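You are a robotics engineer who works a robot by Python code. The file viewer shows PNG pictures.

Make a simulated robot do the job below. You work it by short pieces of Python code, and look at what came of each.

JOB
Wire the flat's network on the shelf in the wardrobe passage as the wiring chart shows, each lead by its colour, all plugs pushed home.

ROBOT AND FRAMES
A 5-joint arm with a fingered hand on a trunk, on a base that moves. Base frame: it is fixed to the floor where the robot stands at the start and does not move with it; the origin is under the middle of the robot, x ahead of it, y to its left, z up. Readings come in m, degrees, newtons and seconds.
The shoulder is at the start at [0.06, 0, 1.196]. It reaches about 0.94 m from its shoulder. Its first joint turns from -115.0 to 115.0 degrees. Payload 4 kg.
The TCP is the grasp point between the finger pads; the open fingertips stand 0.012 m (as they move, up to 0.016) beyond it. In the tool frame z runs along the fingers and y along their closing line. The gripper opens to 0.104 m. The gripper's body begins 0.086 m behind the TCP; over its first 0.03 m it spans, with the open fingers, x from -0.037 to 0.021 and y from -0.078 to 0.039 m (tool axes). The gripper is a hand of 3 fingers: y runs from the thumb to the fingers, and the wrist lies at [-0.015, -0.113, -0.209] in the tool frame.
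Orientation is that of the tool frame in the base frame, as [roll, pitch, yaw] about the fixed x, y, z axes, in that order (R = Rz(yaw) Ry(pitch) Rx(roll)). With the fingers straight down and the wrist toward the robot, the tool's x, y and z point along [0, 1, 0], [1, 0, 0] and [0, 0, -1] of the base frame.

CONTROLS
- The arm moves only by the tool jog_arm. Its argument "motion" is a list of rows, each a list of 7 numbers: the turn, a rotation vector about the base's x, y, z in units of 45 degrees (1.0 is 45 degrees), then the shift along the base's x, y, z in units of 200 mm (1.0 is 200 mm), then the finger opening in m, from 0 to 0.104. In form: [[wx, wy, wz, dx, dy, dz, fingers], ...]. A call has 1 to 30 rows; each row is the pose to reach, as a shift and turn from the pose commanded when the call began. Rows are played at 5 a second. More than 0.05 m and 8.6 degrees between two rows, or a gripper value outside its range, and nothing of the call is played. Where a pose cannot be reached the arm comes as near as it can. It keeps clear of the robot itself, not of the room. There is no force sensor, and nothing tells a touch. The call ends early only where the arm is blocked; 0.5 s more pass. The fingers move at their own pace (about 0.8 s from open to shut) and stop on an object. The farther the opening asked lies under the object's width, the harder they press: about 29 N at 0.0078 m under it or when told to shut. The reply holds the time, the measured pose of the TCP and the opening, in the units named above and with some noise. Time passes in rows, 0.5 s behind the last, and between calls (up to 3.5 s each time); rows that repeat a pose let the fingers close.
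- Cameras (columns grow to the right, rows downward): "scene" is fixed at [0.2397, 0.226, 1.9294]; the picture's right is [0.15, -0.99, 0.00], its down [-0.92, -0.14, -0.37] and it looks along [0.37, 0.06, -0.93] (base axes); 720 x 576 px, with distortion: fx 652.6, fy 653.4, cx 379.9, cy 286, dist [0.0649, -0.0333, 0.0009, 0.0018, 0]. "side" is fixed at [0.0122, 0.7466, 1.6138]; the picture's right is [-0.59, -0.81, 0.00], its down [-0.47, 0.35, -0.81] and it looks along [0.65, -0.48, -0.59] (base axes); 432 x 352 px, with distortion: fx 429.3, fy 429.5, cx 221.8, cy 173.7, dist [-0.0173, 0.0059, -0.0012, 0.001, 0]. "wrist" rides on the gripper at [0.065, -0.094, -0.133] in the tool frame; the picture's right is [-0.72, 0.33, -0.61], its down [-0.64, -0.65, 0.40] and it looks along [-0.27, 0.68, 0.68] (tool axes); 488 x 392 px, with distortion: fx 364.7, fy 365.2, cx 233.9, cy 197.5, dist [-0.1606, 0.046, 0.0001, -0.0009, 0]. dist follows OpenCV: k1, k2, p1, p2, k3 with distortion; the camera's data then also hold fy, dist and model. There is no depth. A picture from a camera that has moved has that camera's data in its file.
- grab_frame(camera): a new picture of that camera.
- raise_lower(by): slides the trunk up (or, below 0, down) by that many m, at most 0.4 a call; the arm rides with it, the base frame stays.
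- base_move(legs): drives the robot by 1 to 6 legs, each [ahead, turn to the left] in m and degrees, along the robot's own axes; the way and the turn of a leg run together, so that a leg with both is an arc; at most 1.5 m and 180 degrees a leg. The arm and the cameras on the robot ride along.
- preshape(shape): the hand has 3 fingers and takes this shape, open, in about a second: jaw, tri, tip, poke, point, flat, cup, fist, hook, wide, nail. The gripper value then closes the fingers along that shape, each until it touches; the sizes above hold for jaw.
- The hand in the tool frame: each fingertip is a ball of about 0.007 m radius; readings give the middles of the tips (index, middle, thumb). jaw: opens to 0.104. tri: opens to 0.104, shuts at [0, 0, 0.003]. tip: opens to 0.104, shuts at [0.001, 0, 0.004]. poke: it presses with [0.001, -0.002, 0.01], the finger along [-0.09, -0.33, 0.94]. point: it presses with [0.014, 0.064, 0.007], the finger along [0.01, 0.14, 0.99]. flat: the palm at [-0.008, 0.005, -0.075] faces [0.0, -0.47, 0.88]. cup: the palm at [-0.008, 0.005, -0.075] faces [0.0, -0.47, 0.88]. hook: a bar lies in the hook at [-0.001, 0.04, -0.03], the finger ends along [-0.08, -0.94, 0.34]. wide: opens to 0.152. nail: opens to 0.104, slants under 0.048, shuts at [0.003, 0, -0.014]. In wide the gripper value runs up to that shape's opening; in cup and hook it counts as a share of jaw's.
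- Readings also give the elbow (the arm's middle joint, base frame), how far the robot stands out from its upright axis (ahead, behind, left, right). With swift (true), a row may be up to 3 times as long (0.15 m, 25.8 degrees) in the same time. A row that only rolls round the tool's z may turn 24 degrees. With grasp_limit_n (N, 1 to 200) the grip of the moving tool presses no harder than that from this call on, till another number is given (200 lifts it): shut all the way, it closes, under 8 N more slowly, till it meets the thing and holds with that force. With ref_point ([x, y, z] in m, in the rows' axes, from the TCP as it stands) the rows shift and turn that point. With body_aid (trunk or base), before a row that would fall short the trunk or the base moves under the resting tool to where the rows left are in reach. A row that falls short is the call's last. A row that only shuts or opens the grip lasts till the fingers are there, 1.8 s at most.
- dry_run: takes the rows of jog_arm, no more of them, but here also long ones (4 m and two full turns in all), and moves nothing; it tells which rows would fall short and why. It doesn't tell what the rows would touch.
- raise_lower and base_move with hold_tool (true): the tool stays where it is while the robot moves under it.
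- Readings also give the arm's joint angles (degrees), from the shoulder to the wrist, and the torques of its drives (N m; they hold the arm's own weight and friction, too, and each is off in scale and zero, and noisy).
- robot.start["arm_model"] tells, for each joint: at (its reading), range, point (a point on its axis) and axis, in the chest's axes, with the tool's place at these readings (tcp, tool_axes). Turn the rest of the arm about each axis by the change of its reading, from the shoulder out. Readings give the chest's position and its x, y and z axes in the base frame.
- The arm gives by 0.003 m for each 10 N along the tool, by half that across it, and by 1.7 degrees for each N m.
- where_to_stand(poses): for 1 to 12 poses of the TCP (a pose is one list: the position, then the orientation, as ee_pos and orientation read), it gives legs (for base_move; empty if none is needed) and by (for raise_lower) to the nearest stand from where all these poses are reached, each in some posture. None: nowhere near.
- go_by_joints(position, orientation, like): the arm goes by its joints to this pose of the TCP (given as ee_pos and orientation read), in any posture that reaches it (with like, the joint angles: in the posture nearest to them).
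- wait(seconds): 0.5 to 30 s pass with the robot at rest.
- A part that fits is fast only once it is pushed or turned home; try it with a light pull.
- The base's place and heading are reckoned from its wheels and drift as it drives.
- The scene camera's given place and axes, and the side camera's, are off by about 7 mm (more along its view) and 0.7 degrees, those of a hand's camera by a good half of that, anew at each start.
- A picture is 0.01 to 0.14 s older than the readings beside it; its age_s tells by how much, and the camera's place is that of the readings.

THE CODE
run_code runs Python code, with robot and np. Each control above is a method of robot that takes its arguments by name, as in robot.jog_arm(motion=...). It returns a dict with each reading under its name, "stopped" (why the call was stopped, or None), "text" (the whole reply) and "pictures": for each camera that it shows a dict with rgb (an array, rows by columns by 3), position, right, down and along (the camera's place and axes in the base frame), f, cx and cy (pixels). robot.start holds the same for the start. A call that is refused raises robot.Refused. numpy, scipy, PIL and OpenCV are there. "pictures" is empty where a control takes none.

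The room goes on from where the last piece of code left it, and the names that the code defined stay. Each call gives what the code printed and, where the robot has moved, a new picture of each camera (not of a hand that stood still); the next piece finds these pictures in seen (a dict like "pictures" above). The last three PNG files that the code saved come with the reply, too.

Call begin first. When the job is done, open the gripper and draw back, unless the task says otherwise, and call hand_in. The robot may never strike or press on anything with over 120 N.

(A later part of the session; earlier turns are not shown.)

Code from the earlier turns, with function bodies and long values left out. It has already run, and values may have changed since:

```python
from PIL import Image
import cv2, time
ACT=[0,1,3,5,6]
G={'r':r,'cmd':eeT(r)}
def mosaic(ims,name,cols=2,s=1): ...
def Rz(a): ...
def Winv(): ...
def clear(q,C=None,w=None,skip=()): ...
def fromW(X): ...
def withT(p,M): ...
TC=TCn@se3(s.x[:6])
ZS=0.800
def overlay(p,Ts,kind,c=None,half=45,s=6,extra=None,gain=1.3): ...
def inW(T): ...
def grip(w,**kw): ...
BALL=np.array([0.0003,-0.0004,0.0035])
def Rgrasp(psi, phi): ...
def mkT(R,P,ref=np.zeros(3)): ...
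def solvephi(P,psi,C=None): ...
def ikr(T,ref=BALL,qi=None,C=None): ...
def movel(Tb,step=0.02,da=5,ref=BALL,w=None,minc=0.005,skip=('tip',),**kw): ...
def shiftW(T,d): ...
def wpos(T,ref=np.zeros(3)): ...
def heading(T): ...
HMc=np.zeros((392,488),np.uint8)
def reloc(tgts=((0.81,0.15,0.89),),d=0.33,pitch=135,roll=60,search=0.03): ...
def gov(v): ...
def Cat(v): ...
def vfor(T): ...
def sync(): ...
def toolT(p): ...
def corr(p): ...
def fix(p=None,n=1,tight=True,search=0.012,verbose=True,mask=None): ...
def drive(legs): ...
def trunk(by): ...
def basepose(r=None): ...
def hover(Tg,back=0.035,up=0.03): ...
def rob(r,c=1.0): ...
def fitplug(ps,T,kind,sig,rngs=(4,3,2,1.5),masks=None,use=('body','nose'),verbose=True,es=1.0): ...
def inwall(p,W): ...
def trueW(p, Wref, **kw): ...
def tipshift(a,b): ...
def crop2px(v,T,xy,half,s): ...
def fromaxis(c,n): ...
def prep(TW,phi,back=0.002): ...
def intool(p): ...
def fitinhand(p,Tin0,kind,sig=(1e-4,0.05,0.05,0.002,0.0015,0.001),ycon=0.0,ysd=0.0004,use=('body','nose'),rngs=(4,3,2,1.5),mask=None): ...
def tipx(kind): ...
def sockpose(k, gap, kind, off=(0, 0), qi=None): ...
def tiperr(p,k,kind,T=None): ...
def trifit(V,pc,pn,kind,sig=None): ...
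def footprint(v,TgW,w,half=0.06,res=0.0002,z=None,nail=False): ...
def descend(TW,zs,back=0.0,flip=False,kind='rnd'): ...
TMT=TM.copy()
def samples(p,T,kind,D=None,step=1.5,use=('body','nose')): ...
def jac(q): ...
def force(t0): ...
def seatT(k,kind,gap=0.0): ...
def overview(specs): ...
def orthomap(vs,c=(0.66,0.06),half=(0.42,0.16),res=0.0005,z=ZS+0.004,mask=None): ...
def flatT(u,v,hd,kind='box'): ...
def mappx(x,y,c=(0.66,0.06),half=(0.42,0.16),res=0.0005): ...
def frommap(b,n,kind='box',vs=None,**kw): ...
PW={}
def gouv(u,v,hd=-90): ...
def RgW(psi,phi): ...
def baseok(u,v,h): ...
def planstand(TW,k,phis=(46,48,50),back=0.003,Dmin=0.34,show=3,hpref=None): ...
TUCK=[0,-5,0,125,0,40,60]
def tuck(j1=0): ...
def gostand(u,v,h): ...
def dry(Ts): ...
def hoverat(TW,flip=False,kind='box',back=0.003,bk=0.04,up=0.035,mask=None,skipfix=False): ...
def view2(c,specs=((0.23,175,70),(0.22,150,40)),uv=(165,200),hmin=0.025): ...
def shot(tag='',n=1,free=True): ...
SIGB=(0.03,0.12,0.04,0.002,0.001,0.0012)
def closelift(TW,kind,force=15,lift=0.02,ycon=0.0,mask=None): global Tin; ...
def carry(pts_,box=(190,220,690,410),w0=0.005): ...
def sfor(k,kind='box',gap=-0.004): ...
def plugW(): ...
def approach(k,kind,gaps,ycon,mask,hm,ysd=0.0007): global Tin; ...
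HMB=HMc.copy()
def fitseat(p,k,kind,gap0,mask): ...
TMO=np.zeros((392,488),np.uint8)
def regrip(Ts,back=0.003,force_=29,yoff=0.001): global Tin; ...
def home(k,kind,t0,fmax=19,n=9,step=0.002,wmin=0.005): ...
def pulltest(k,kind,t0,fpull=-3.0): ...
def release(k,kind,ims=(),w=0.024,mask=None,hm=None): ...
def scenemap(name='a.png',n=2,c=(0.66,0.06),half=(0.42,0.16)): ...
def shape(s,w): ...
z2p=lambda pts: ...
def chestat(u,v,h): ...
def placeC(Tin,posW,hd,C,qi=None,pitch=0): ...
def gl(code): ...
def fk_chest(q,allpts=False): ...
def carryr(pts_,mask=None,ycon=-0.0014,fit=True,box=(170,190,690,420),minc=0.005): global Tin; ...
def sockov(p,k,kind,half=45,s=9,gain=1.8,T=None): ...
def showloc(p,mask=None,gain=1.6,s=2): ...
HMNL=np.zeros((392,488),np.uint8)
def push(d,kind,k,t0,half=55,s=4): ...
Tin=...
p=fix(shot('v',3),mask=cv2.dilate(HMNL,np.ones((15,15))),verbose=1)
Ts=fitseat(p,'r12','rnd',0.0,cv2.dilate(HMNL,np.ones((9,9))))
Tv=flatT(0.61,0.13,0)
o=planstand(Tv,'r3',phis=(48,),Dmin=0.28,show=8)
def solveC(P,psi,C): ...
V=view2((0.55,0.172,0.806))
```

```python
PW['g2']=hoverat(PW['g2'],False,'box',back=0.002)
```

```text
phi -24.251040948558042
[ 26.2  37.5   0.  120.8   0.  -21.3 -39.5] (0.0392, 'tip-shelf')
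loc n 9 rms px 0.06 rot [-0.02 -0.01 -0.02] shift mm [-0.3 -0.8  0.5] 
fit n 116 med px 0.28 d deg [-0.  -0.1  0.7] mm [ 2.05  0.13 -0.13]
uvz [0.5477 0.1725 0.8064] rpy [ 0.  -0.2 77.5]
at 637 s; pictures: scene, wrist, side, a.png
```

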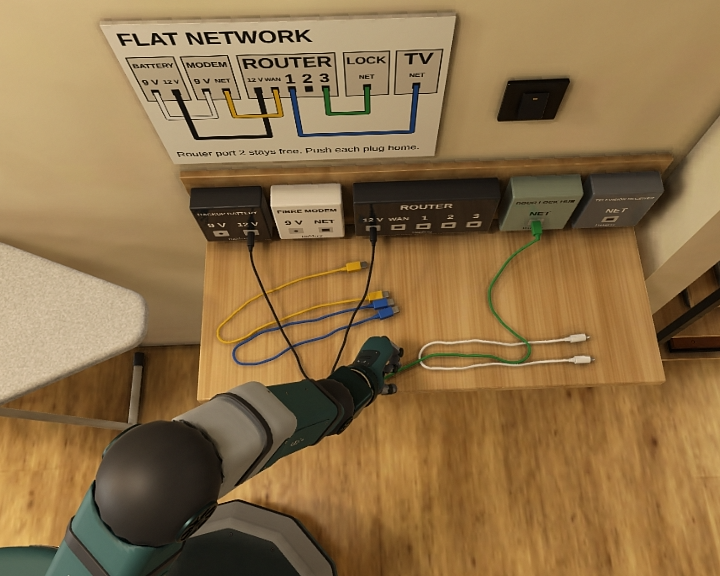

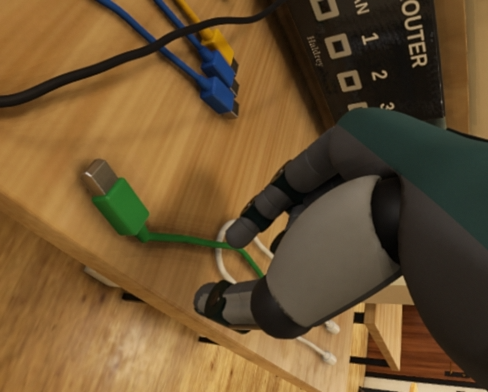

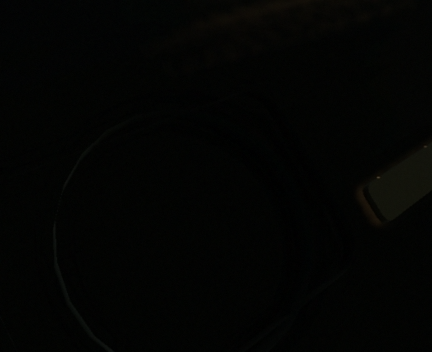

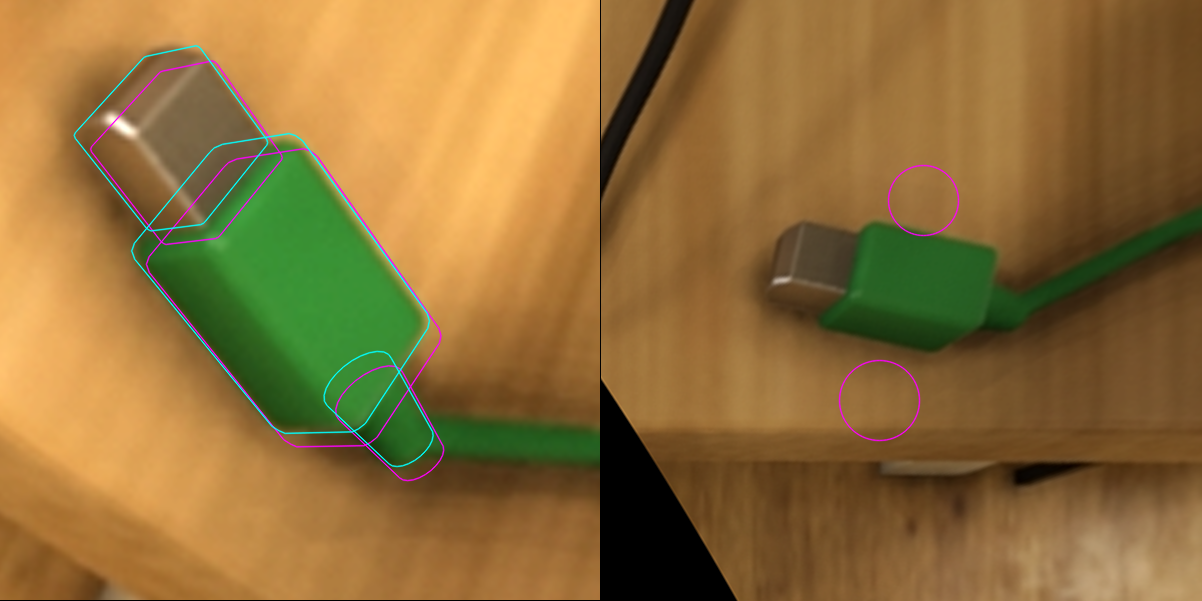

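```python
t0=None
ims=descend(PW['g2'],[0.03,0.016,0.011,0.009],back=0.002,flip=False,kind='box');mosaic(ims,'a.png',4)
```

```text
0.03 [0.5469 0.1709 0.8308] [-0.76, -15.28, 0.46, -4.01, 0.0, -0.66, 0.04] [[0.0006, 0.0203, 0.0042], [0.0005, -0.0217, 0.0026]]
0.016 [0.547  0.1707 0.8162] [-0.48, -16.11, 0.21, -3.49, 0.03, -0.64, -0.01] [[0.0006, 0.0203, 0.0042], [0.0005, -0.0217, 0.0026]]
0.011 [0.5469 0.1707 0.8114] [-0.8, -16.13, 0.16, -3.71, -0.01, -0.65, -0.02] [[0.0006, 0.0203, 0.0042], [0.0005, -0.0217, 0.0026]]
0.009 [0.5469 0.1706 0.8094] [-0.23, -16.21, 0.1, -3.35, 0.03, -0.65, 0.04] [[0.0006, 0.0203, 0.0042], [0.0005, -0.0217, 0.0026]]
at 643 s; pictures: scene, wrist, side, a.png
```

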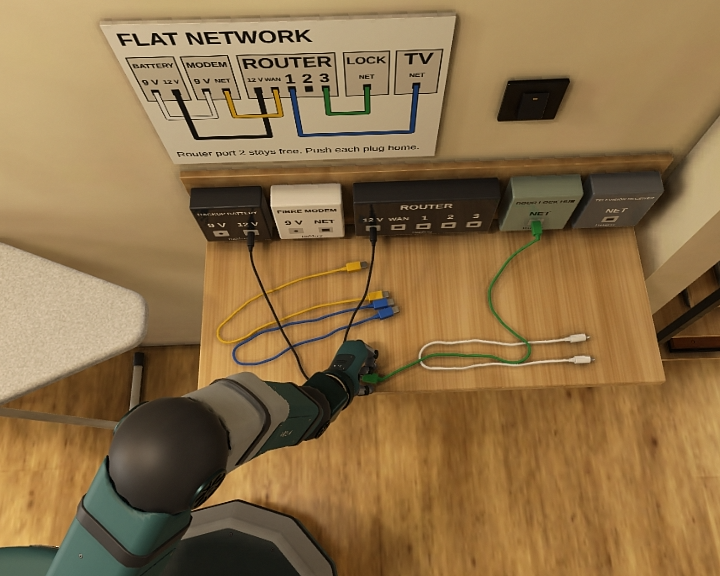

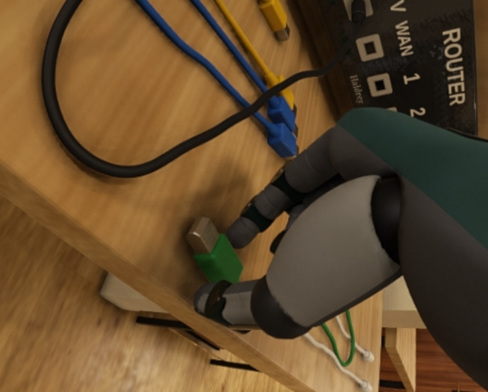

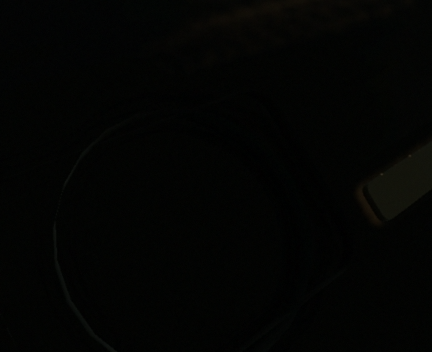

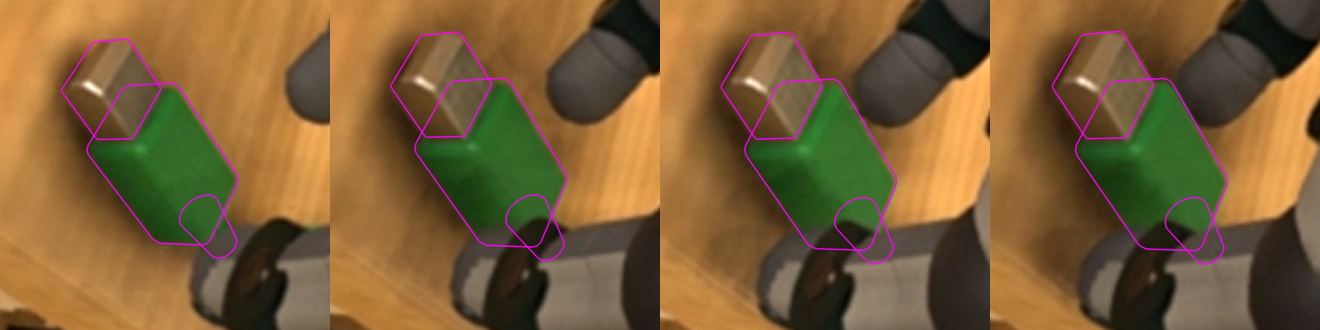

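```python
def onshelf(u,v,psi,zb=0.0087):
    P=fromW((u,v,ZS+zb));phi=solvephi(P,psi);return mkT(Rgrasp(psi,phi),P,BALL),phi
def flatin(flip,back=0.002,yc=0.0016):
    M=Winv()@G['cmd'];hd=heading(G['cmd'])+(180 if flip else 0);c=wpos(G['cmd'],BALL+np.array([0,yc,0]))+Rz(hd)[:,0]*back
    return np.linalg.inv(M)@flatT(c[0],c[1],hd)
def swivel(steps,flip=False,mask=None,zb=0.0087,back=0.002):
    global Tin
    ims=[]
    for u,v,hd in steps:
        T,phi=onshelf(u,v,hd+(180 if flip else 0),zb);movel(T,step=0.008,da=4,minc=-0.02);p=shot('push');Tf=flatin(flip,back)
        print((u,v,hd),'phi %.1f'%phi,'w',G['r']['width'],G['r']['fingertips'][::2],G['r']['joint torques'][1])
        Tin=fitinhand(p,Tf,'box',sig=SIGB,ycon=0.0012,ysd=0.0008,mask=TMT if mask is None else mask,rngs=(6,4,3,2,1.5));print('   ',inW(G['cmd']@Tin))
        ims.append(overlay(intool(p),[Tf,Tin],'box',half=55,s=4,gain=1.7))
        if G['r']['width']<0.006:print('LOST');break
    mosaic(ims,'a.png',4)
grip(0.0,grasp_limit_n=4);print(G['r']['width'],G['r']['fingertips'][::2])
swivel([(0.547,0.1707,77.5),(0.575,0.16,75),(0.595,0.15,60),(0.605,0.14,42)])
```

```text
0.0144 [[0.0007, 0.012, 0.0039], [-0.0001, -0.0149, 0.0032]]
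(0.547, 0.1707, 77.5) phi -24.8 w 0.0095 [[0.0007, 0.012, 0.0039], [-0.0006, -0.0142, 0.0033]] -15.5
inhand n 104 med 0.21 d deg [-0.7 -0.6  2. ] mm [-1.79  0.73 -1.68] | centre [2.2 0.5 7.2] axis [ 0.903 -0.034 -0.429] phi_rel -25.4
    uvz [0.5479 0.1707 0.8046] rpy [-0.7 -0.6 79.5]
(0.575, 0.16, 75) phi -21.4 w 0.0094 [[0.0007, 0.012, 0.0039], [-0.0006, -0.0142, 0.0033]] -16.73
inhand n 106 med 0.16 d deg [-0.3 -0.2  2.2] mm [-2.2   0.8  -1.84] | centre [1.7 0.4 7.6] axis [ 0.929 -0.039 -0.367] phi_rel -21.6
    uvz [0.5757 0.1596 0.8044] rpy [-0.3 -0.2 77.2]
(0.595, 0.15, 60) phi -8.9 w 0.0095 [[0.0019, 0.0111, 0.0045], [0.0001, -0.0123, 0.0025]] -17.92
inhand n 122 med 0.32 d deg [-0.1  0.6  1.3] mm [ 0.04  0.69 -2.16] | centre [3.  0.5 7.7] axis [ 0.989 -0.022 -0.144] phi_rel -8.3
    uvz [0.5968 0.1513 0.8041] rpy [-0.   0.6 61.3]
(0.605, 0.14, 42) phi 3.8 w 0.0095 [[0.0019, 0.0111, 0.0045], [-0.0006, -0.0121, 0.0029]] -18.34
inhand n 122 med 0.28 d deg [-0.3 -6.8  1.7] mm [-0.01  1.11 -1.86] | centre [2.  0.1 7.9] axis [ 0.998 -0.03  -0.053] phi_rel -3.1
    uvz [0.6068 0.141  0.8044] rpy [-0.4 -6.8 43.7]
at 651 s; pictures: scene, wrist, side, a.png
```

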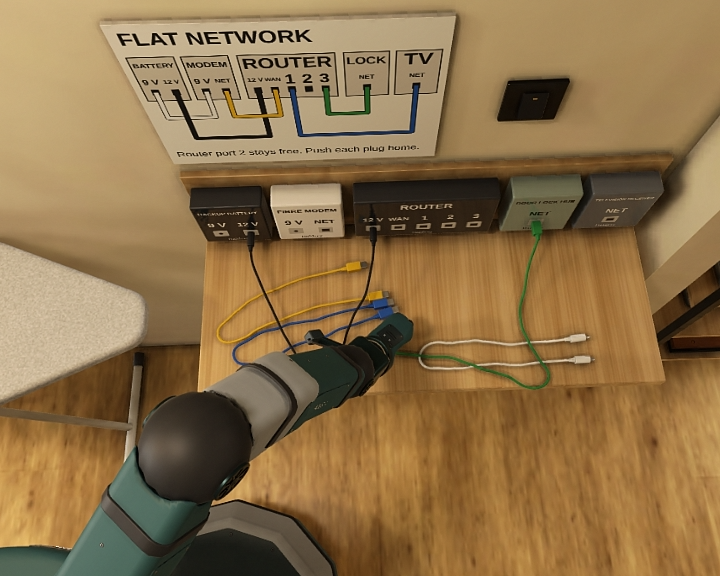

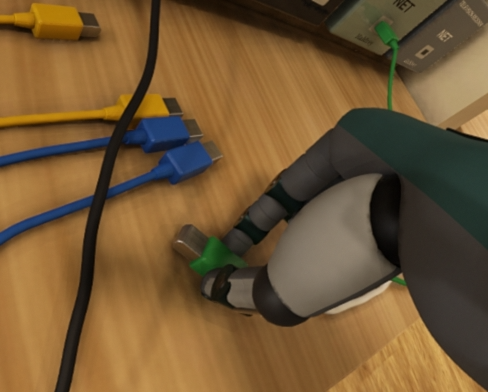

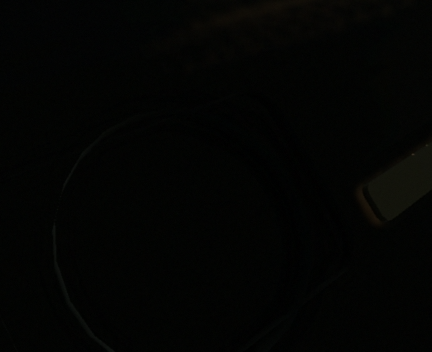

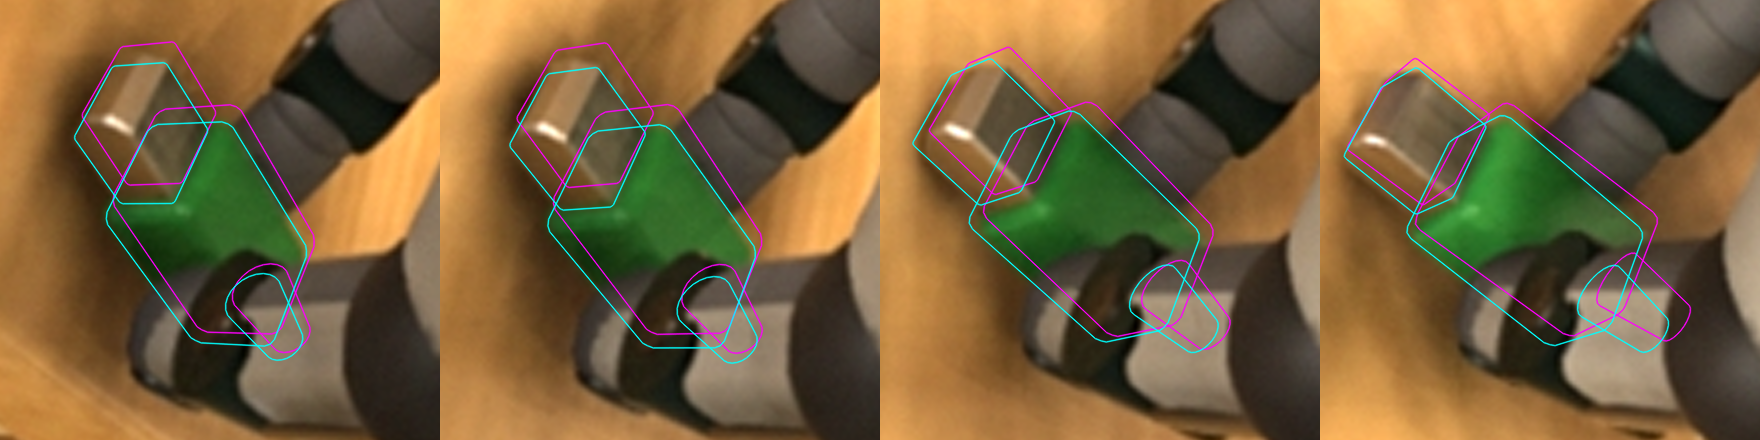

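```python
G['cv']=(192,255)
p=shot('push');M=trueW(p,G['W']);print(None if M is None else (M@np.r_[BALL,1])[:3])
swivel([(0.61,0.135,27),(0.612,0.13,14),(0.612,0.13,5),(0.612,0.13,-1)],zb=0.008)
p=shot('push');M=trueW(p,G['W']);print(None if M is None else (M@np.r_[BALL,1])[:3])
```

```text
[0.6052 0.1397 0.8106]
(0.61, 0.135, 27) phi 15.0 w 0.0094 [[0.0006, 0.0096, 0.004], [0.0009, -0.0118, 0.0033]] -17.56
inhand n 131 med 0.30 d deg [-0.  -4.8  2.1] mm [-0.47  1.18 -2.33] | centre [0.7 0.  7.8] axis [ 0.983 -0.036  0.178] phi_rel 10.2
    uvz [0.6116 0.1353 0.8039] rpy [-0.1 -4.8 29.1]
(0.612, 0.13, 14) phi 27.0 w 0.0094 [[0.0006, 0.0096, 0.004], [0.0009, -0.0118, 0.0033]] -17.9
inhand n 159 med 0.40 d deg [ 0.3 -4.1 -0.9] mm [ 0.3   0.91 -2.23] | centre [0.5 0.3 8.1] axis [0.921 0.016 0.389] phi_rel 22.9
    uvz [0.6144 0.1299 0.804 ] rpy [ 0.3 -4.1 13.1]
(0.612, 0.13, 5) phi 38.8 w 0.0094 [[0.0006, 0.0096, 0.004], [0.0008, -0.012, 0.0012]] -17.27
inhand n 152 med 0.16 d deg [-0.  -3.6  2. ] mm [ 0.99  0.72 -2.02] | centre [0.3 0.5 8.3] axis [ 0.816 -0.036  0.577] phi_rel 35.2
    uvz [0.6151 0.1294 0.8042] rpy [-0.1 -3.6  7. ]
(0.612, 0.13, -1) phi 50.4 w 0.0104 [[0.0006, 0.0092, 0.0026], [0.0007, -0.0122, 0.0031]] -16.5
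inhand n 159 med 0.27 d deg [  0.2 -12.3   3.2] mm [ 1.86  0.9  -1.1 ] | centre [0.6 0.3 8.3] axis [ 0.786 -0.055  0.616] phi_rel 38.1
    uvz [0.6159 0.1292 0.8051] rpy [ -0.2 -12.3   2.2]
[0.612  0.1299 0.8084]
at 659 s; pictures: scene, wrist, side, a.png
```

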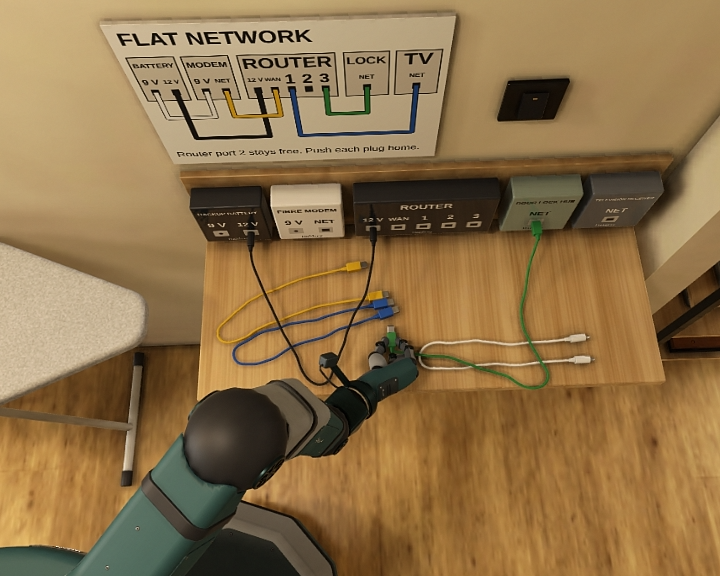

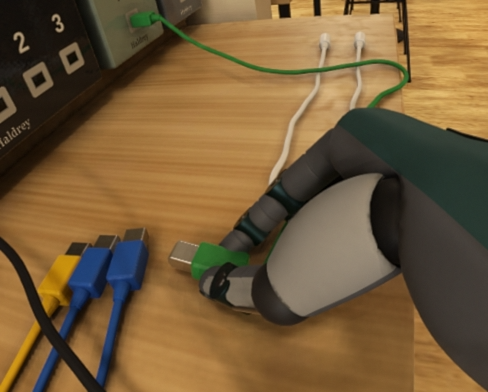

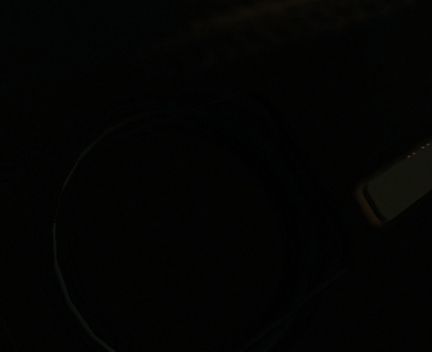

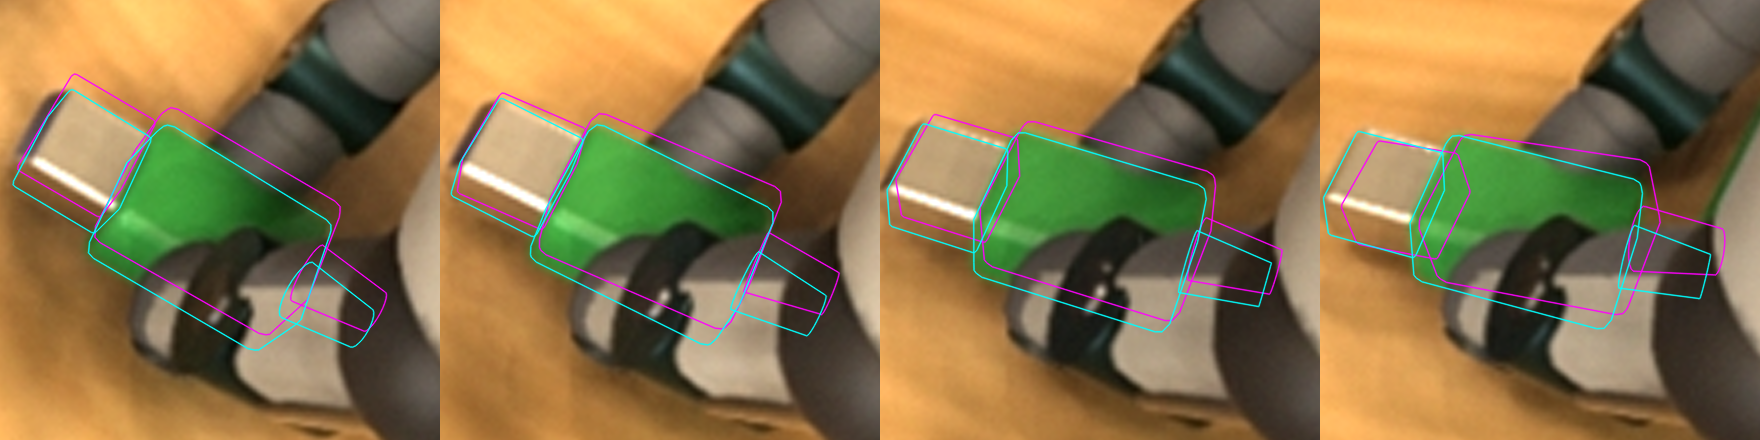

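```python
grip(0.026);p=shot('push',2);M=trueW(p,G['W']);v=withT(p,M@TC)
T=fitplug(v,flatT(0.616,0.1292,2),'box',[1e-4,0.005,0.1,0.003,0.003,0.0002],masks=[TMO],rngs=(8,6,4,3,2,1.5));print(inW(G['W']@T),(M@np.r_[BALL,1])[:3],G['r']['fingertips'])
Image.fromarray(overlay(v,T,'box',half=70,s=6,gain=1.6)).save('a.png')
```

```text
fit n 97 med px 0.33 d deg [-0.   0.  -1.2] mm [-2.67  2.46 -0.04]
uvz [0.6132 0.1316 0.8062] rpy [-0.   0.   0.8] [0.6118 0.1301 0.8083] [[-0.0003, 0.0189, 0.0035], [-0.0089, -0.0034, -0.0478], [-0.0001, -0.0197, 0.0026]]
at 661 s; pictures: scene, wrist, side, a.png
```

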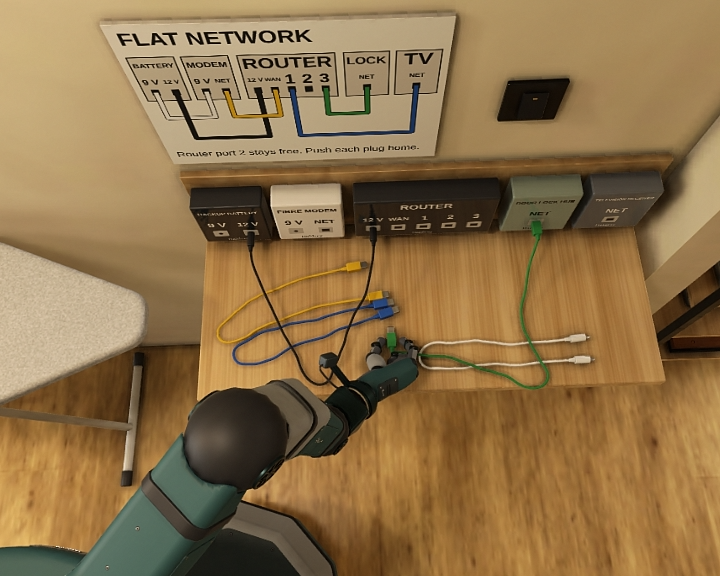

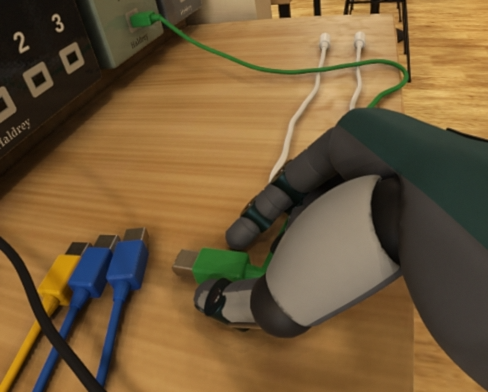

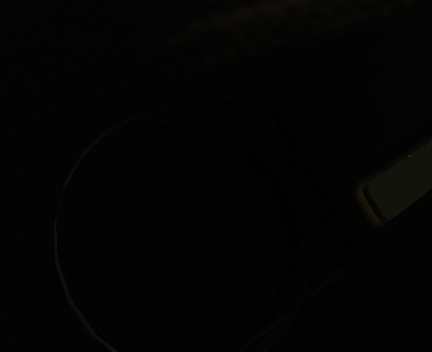

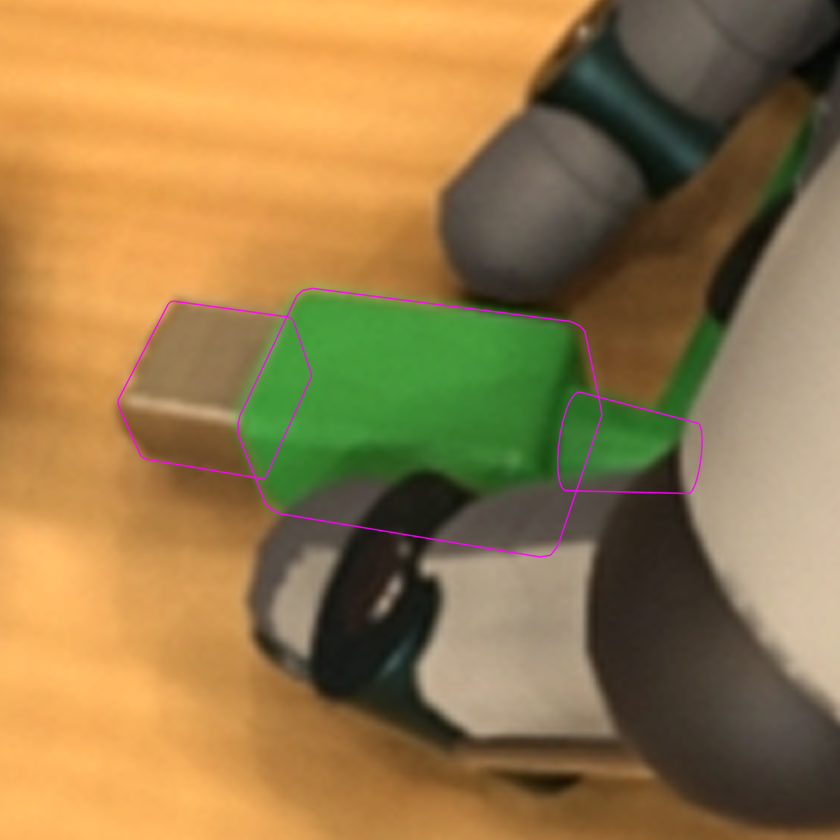

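```python
PW['g2']=T;G['hm']=HMB;G['gain']=1.5
ims=descend(T,[0.0078],back=0.003,kind='box')
closelift(T,'box',force=15,lift=0.02,ycon=0.0016,mask=TMT)
print(inW(G['cmd']@Tin));s=sfor('r3')
```

```text
0.0078 [0.611  0.1314 0.8091] [-0.96, -17.17, 0.48, -2.48, -0.04, -0.43, -0.1] [[-0.0001, 0.02, 0.0046], [0.0011, -0.0208, 0.003]]
0.0108 [[0.0013, 0.0135, 0.004], [0.0011, -0.0115, 0.0031]]
0.0118 [[-0.0005, 0.0129, 0.0039], [0.0014, -0.0128, 0.0028]]
inhand n 152 med 0.24 d deg [ 0.1 -0.7  1.2] mm [ 0.85 -1.36 -0.38] | centre [0.  1.  7.9] axis [ 0.699 -0.02   0.715] phi_rel 45.6
uvz [0.6132 0.1302 0.8246] rpy [ 0.1 -0.7  2. ]
drive 0.100 mis now -3.6 D 0.549 margin 0.076
at 666 s; pictures: scene, wrist, side, a.png
```

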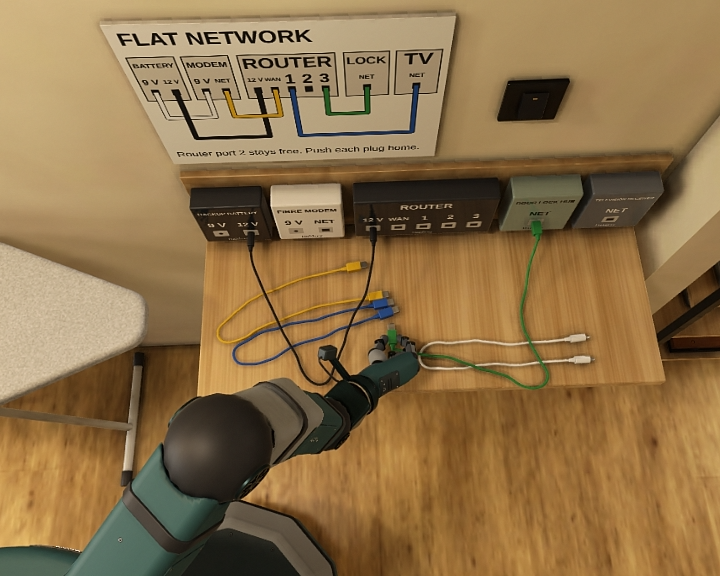

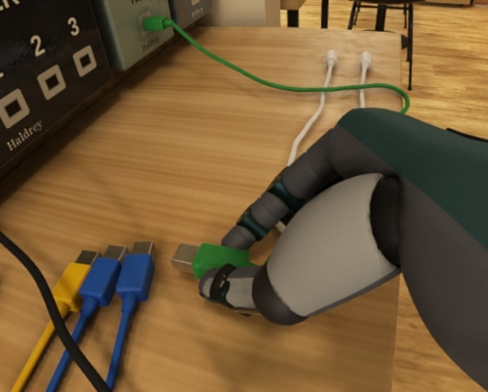

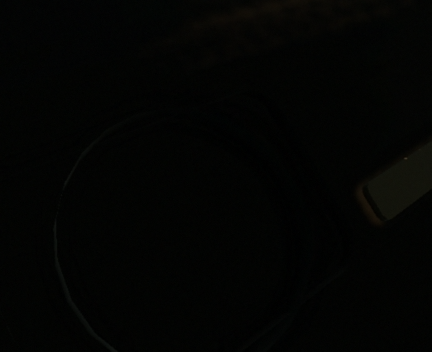

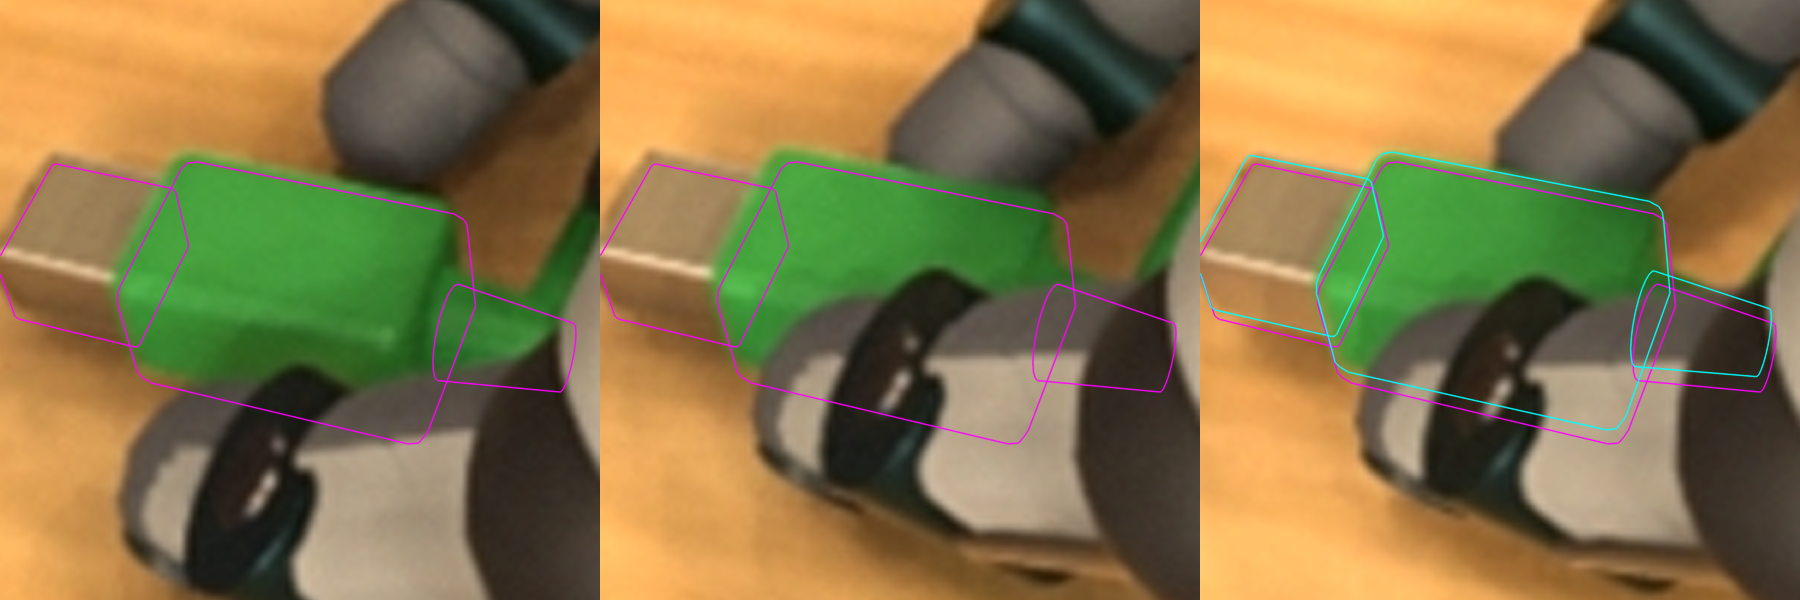

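```python
carry([((0.615,0.12,0.865),0),((0.63,0.06,0.875),0)],box=(170,190,690,420))
p=shot('push',2);Tin=fitinhand(p,Tin,'box',sig=SIGB,ycon=0.0012,ysd=0.0006,mask=TMT);s=sfor('r3')
s=float(np.clip(s,-0.1,0.1));drive([[s,0]])
p=fix(n=2,mask=HMB,tight=False,search=0.02);Tin=fitinhand(p,Tin,'box',sig=SIGB,ycon=0.0012,ysd=0.0006,mask=TMT);print(inW(G['cmd']@Tin),G['r']['width']);s=sfor('r3')
```

```text
plug at uvz [0.615 0.12  0.865] rpy [ 0.6 -0.6  1.2] (0.0612, 'tip-shelf')
w 0.0118
plug at uvz [0.63  0.06  0.875] rpy [-0.3  0.3 -0.6] (0.0714, 'tip-shelf')
w 0.0118
inhand n 152 med 0.17 d deg [-0.2  0.   0. ] mm [ 0.09 -0.24 -0.24] | centre [-0.1  1.2  8.1] axis [ 0.699 -0.021  0.715] phi_rel 45.7
drive 0.099 mis now -3.6 D 0.550 margin 0.077
base [  0.207    0.5071 -19.0401]
loc n 14 rms px 0.10 rot [-0.15 -0.02 -0.1 ] shift mm [ 1.6  1.  -0.4] 
inhand n 156 med 0.22 d deg [-0.  -1.   0.4] mm [ 0.01 -0.05 -0.08] | centre [-0.1  1.3  8.2] axis [ 0.711 -0.029  0.703] phi_rel 44.7
uvz [0.7223 0.0265 0.8755] rpy [-0.5 -0.7  0. ] 0.0118
drive 0.030 mis now -1.3 D 0.523 margin 0.050
at 672 s; pictures: scene, wrist, side, a.png
```

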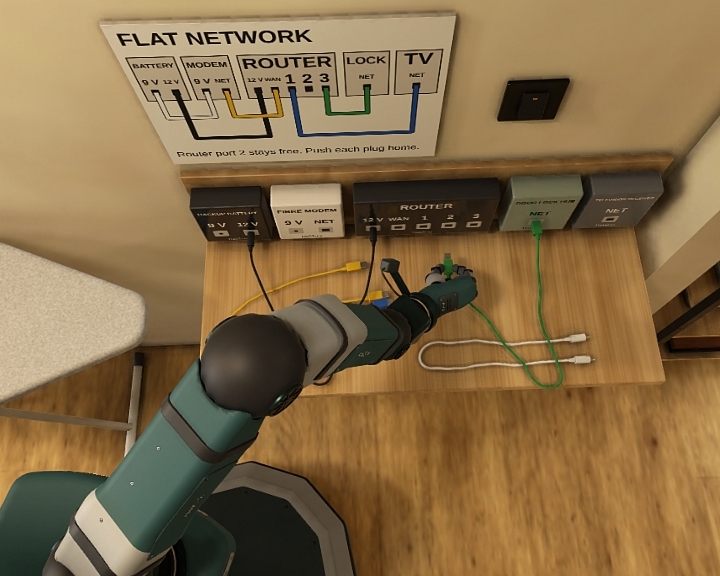

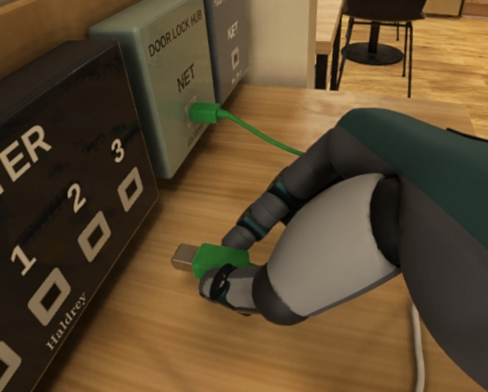

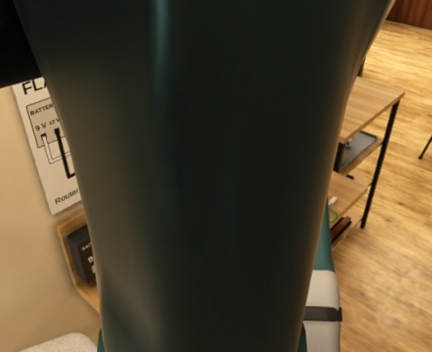

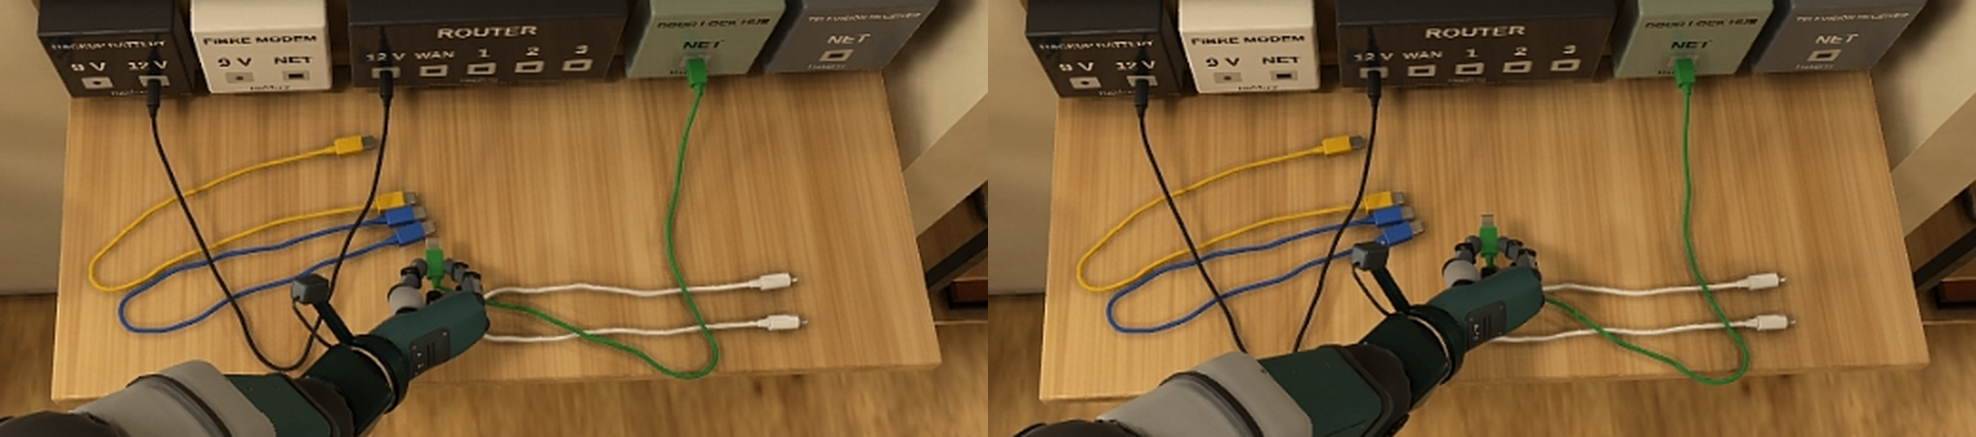

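```python
ims=approach('r3','box',(0.028,0.012,0.004),0.0012,TMT,HMB);mosaic(ims,'a.png',3);print(G['r']['width'],G['r']['fingertips'][::2]);t0=list(G['r']['joint torques'])
```

```text
loc n 11 rms px 0.09 rot [0.01 0.06 0.04] shift mm [ 0.5  0.  -0.7] 
inhand n 150 med 0.30 d deg [ 0.   1.3 -0.6] mm [ 0.3  -0.    0.05] | centre [0.1 1.3 8.4] axis [ 0.694 -0.019  0.719] phi_rel 46.0
tip-socket mm (u,v,z) [-28.17  -0.33   0.3 ] rpy [-0.2  1.5 -1.1]
loc n 10 rms px 0.12 rot [-0.26 -0.1   0.03] shift mm [-0.4  1.   0.1] 
inhand n 146 med 0.21 d deg [0.1 0.2 0.1] mm [0.02 0.11 0.1 ] | centre [0.2 1.2 8.3] axis [ 0.692 -0.021  0.721] phi_rel 46.2
tip-socket mm (u,v,z) [-11.93  -0.24  -0.68] rpy [ 0.   0.6 -0.6]
loc n 8 rms px 0.10 rot [ 0.35 -0.06 -0.19] shift mm [ 0.1 -1.   0.4] 
inhand n 151 med 0.19 d deg [ 0.1  0.9 -0. ] mm [-0.03  0.04  0.06] | centre [0.2 1.1 8.3] axis [ 0.681 -0.021  0.732] phi_rel 47.1
tip-socket mm (u,v,z) [-3.92  0.46 -0.23] rpy [-0.4  1.1 -0.1]
0.0118 [[-0.0005, 0.0129, 0.0039], [0.0014, -0.0128, 0.0028]]
at 677 s; pictures: scene, wrist, side, a.png
```

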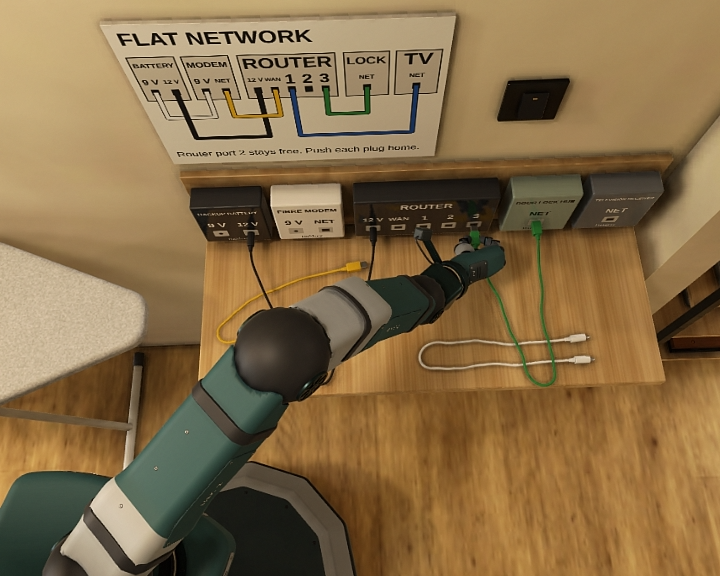

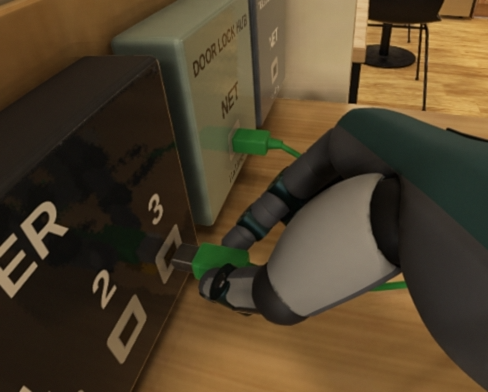

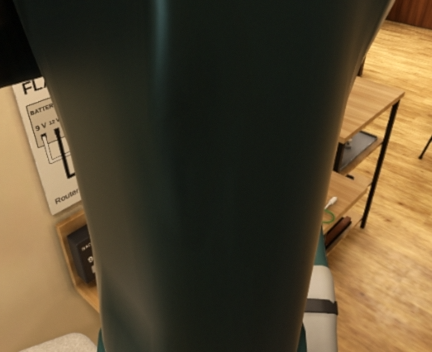

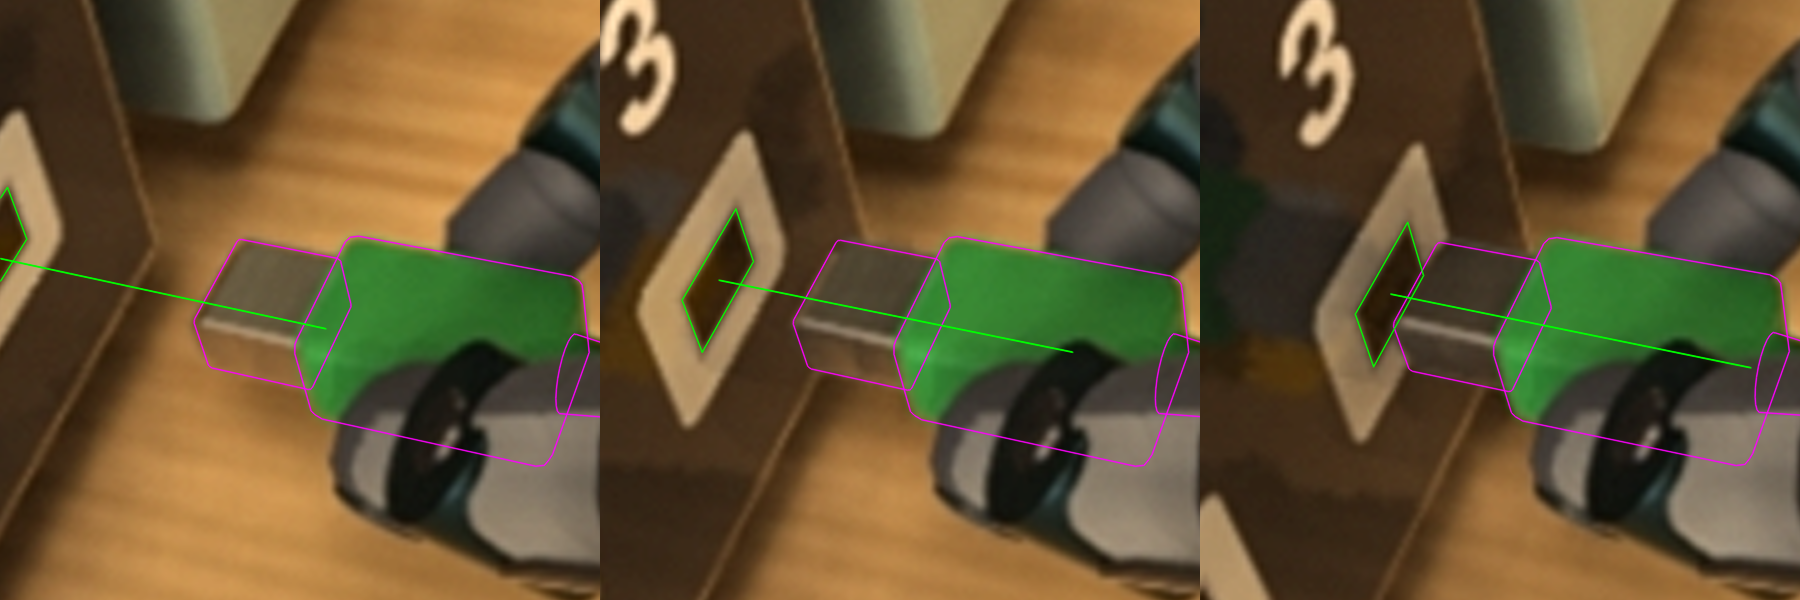

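```python
ims=[]
pp,im=push((0.003,-0.0003,0.0003),'box','r3',t0,half=45,s=4);ims.append(im)
for i in range(6):
    pp,im=push((0.002,0,-0.0004 if G['F'][0]>2 else 0),'box','r3',t0,half=45,s=4);ims.append(im)
    if G['F'][0]>5.5 or G['r']['width']<0.006:break
mosaic(ims,'a.png',4)
Ts=fitseat(pp,'r3','box',0.004,TMT)
```

```text
cmd tip [-0.9  0.2  0.1] seen hand tip [-0.5  0.2  0.4] F [-0.9  0.4  0.5] w 0.0118
cmd tip [1.1 0.3 0.1] seen hand tip [ 1.  -0.2  0.2] F [-0.8  0.2  0.8] w 0.0118
cmd tip [3.1 0.3 0.1] seen hand tip [2.7 0.1 0.2] F [1.4 1.  0.6] w 0.0118
cmd tip [5.1 0.4 0.2] seen hand tip [3.3 0.  0.5] F [3.1 1.3 0.3] w 0.0097
cmd tip [ 7.1  0.4 -0.2] seen hand tip [ 5.2 -0.3 -0.2] F [3.8 2.  1. ] w 0.0096
cmd tip [ 9.1  0.4 -0.6] seen hand tip [ 6.5  0.2 -0.5] F [4.5 2.7 1.8] w 0.0097
cmd tip [11.1  0.5 -1. ] seen hand tip [ 7.6  0.3 -0.7] F [7.3 1.1 0.3] w 0.0097
fit n 27 med px 0.20 d deg [-0.2 -0.7 -0.1] mm [ 2.13 -0.15  0.11]
gap mm 1.87 off [-0.2  0.3] rpy [-0.2 -0.7 -0.1]
at 686 s; pictures: scene, wrist, side, a.png
```

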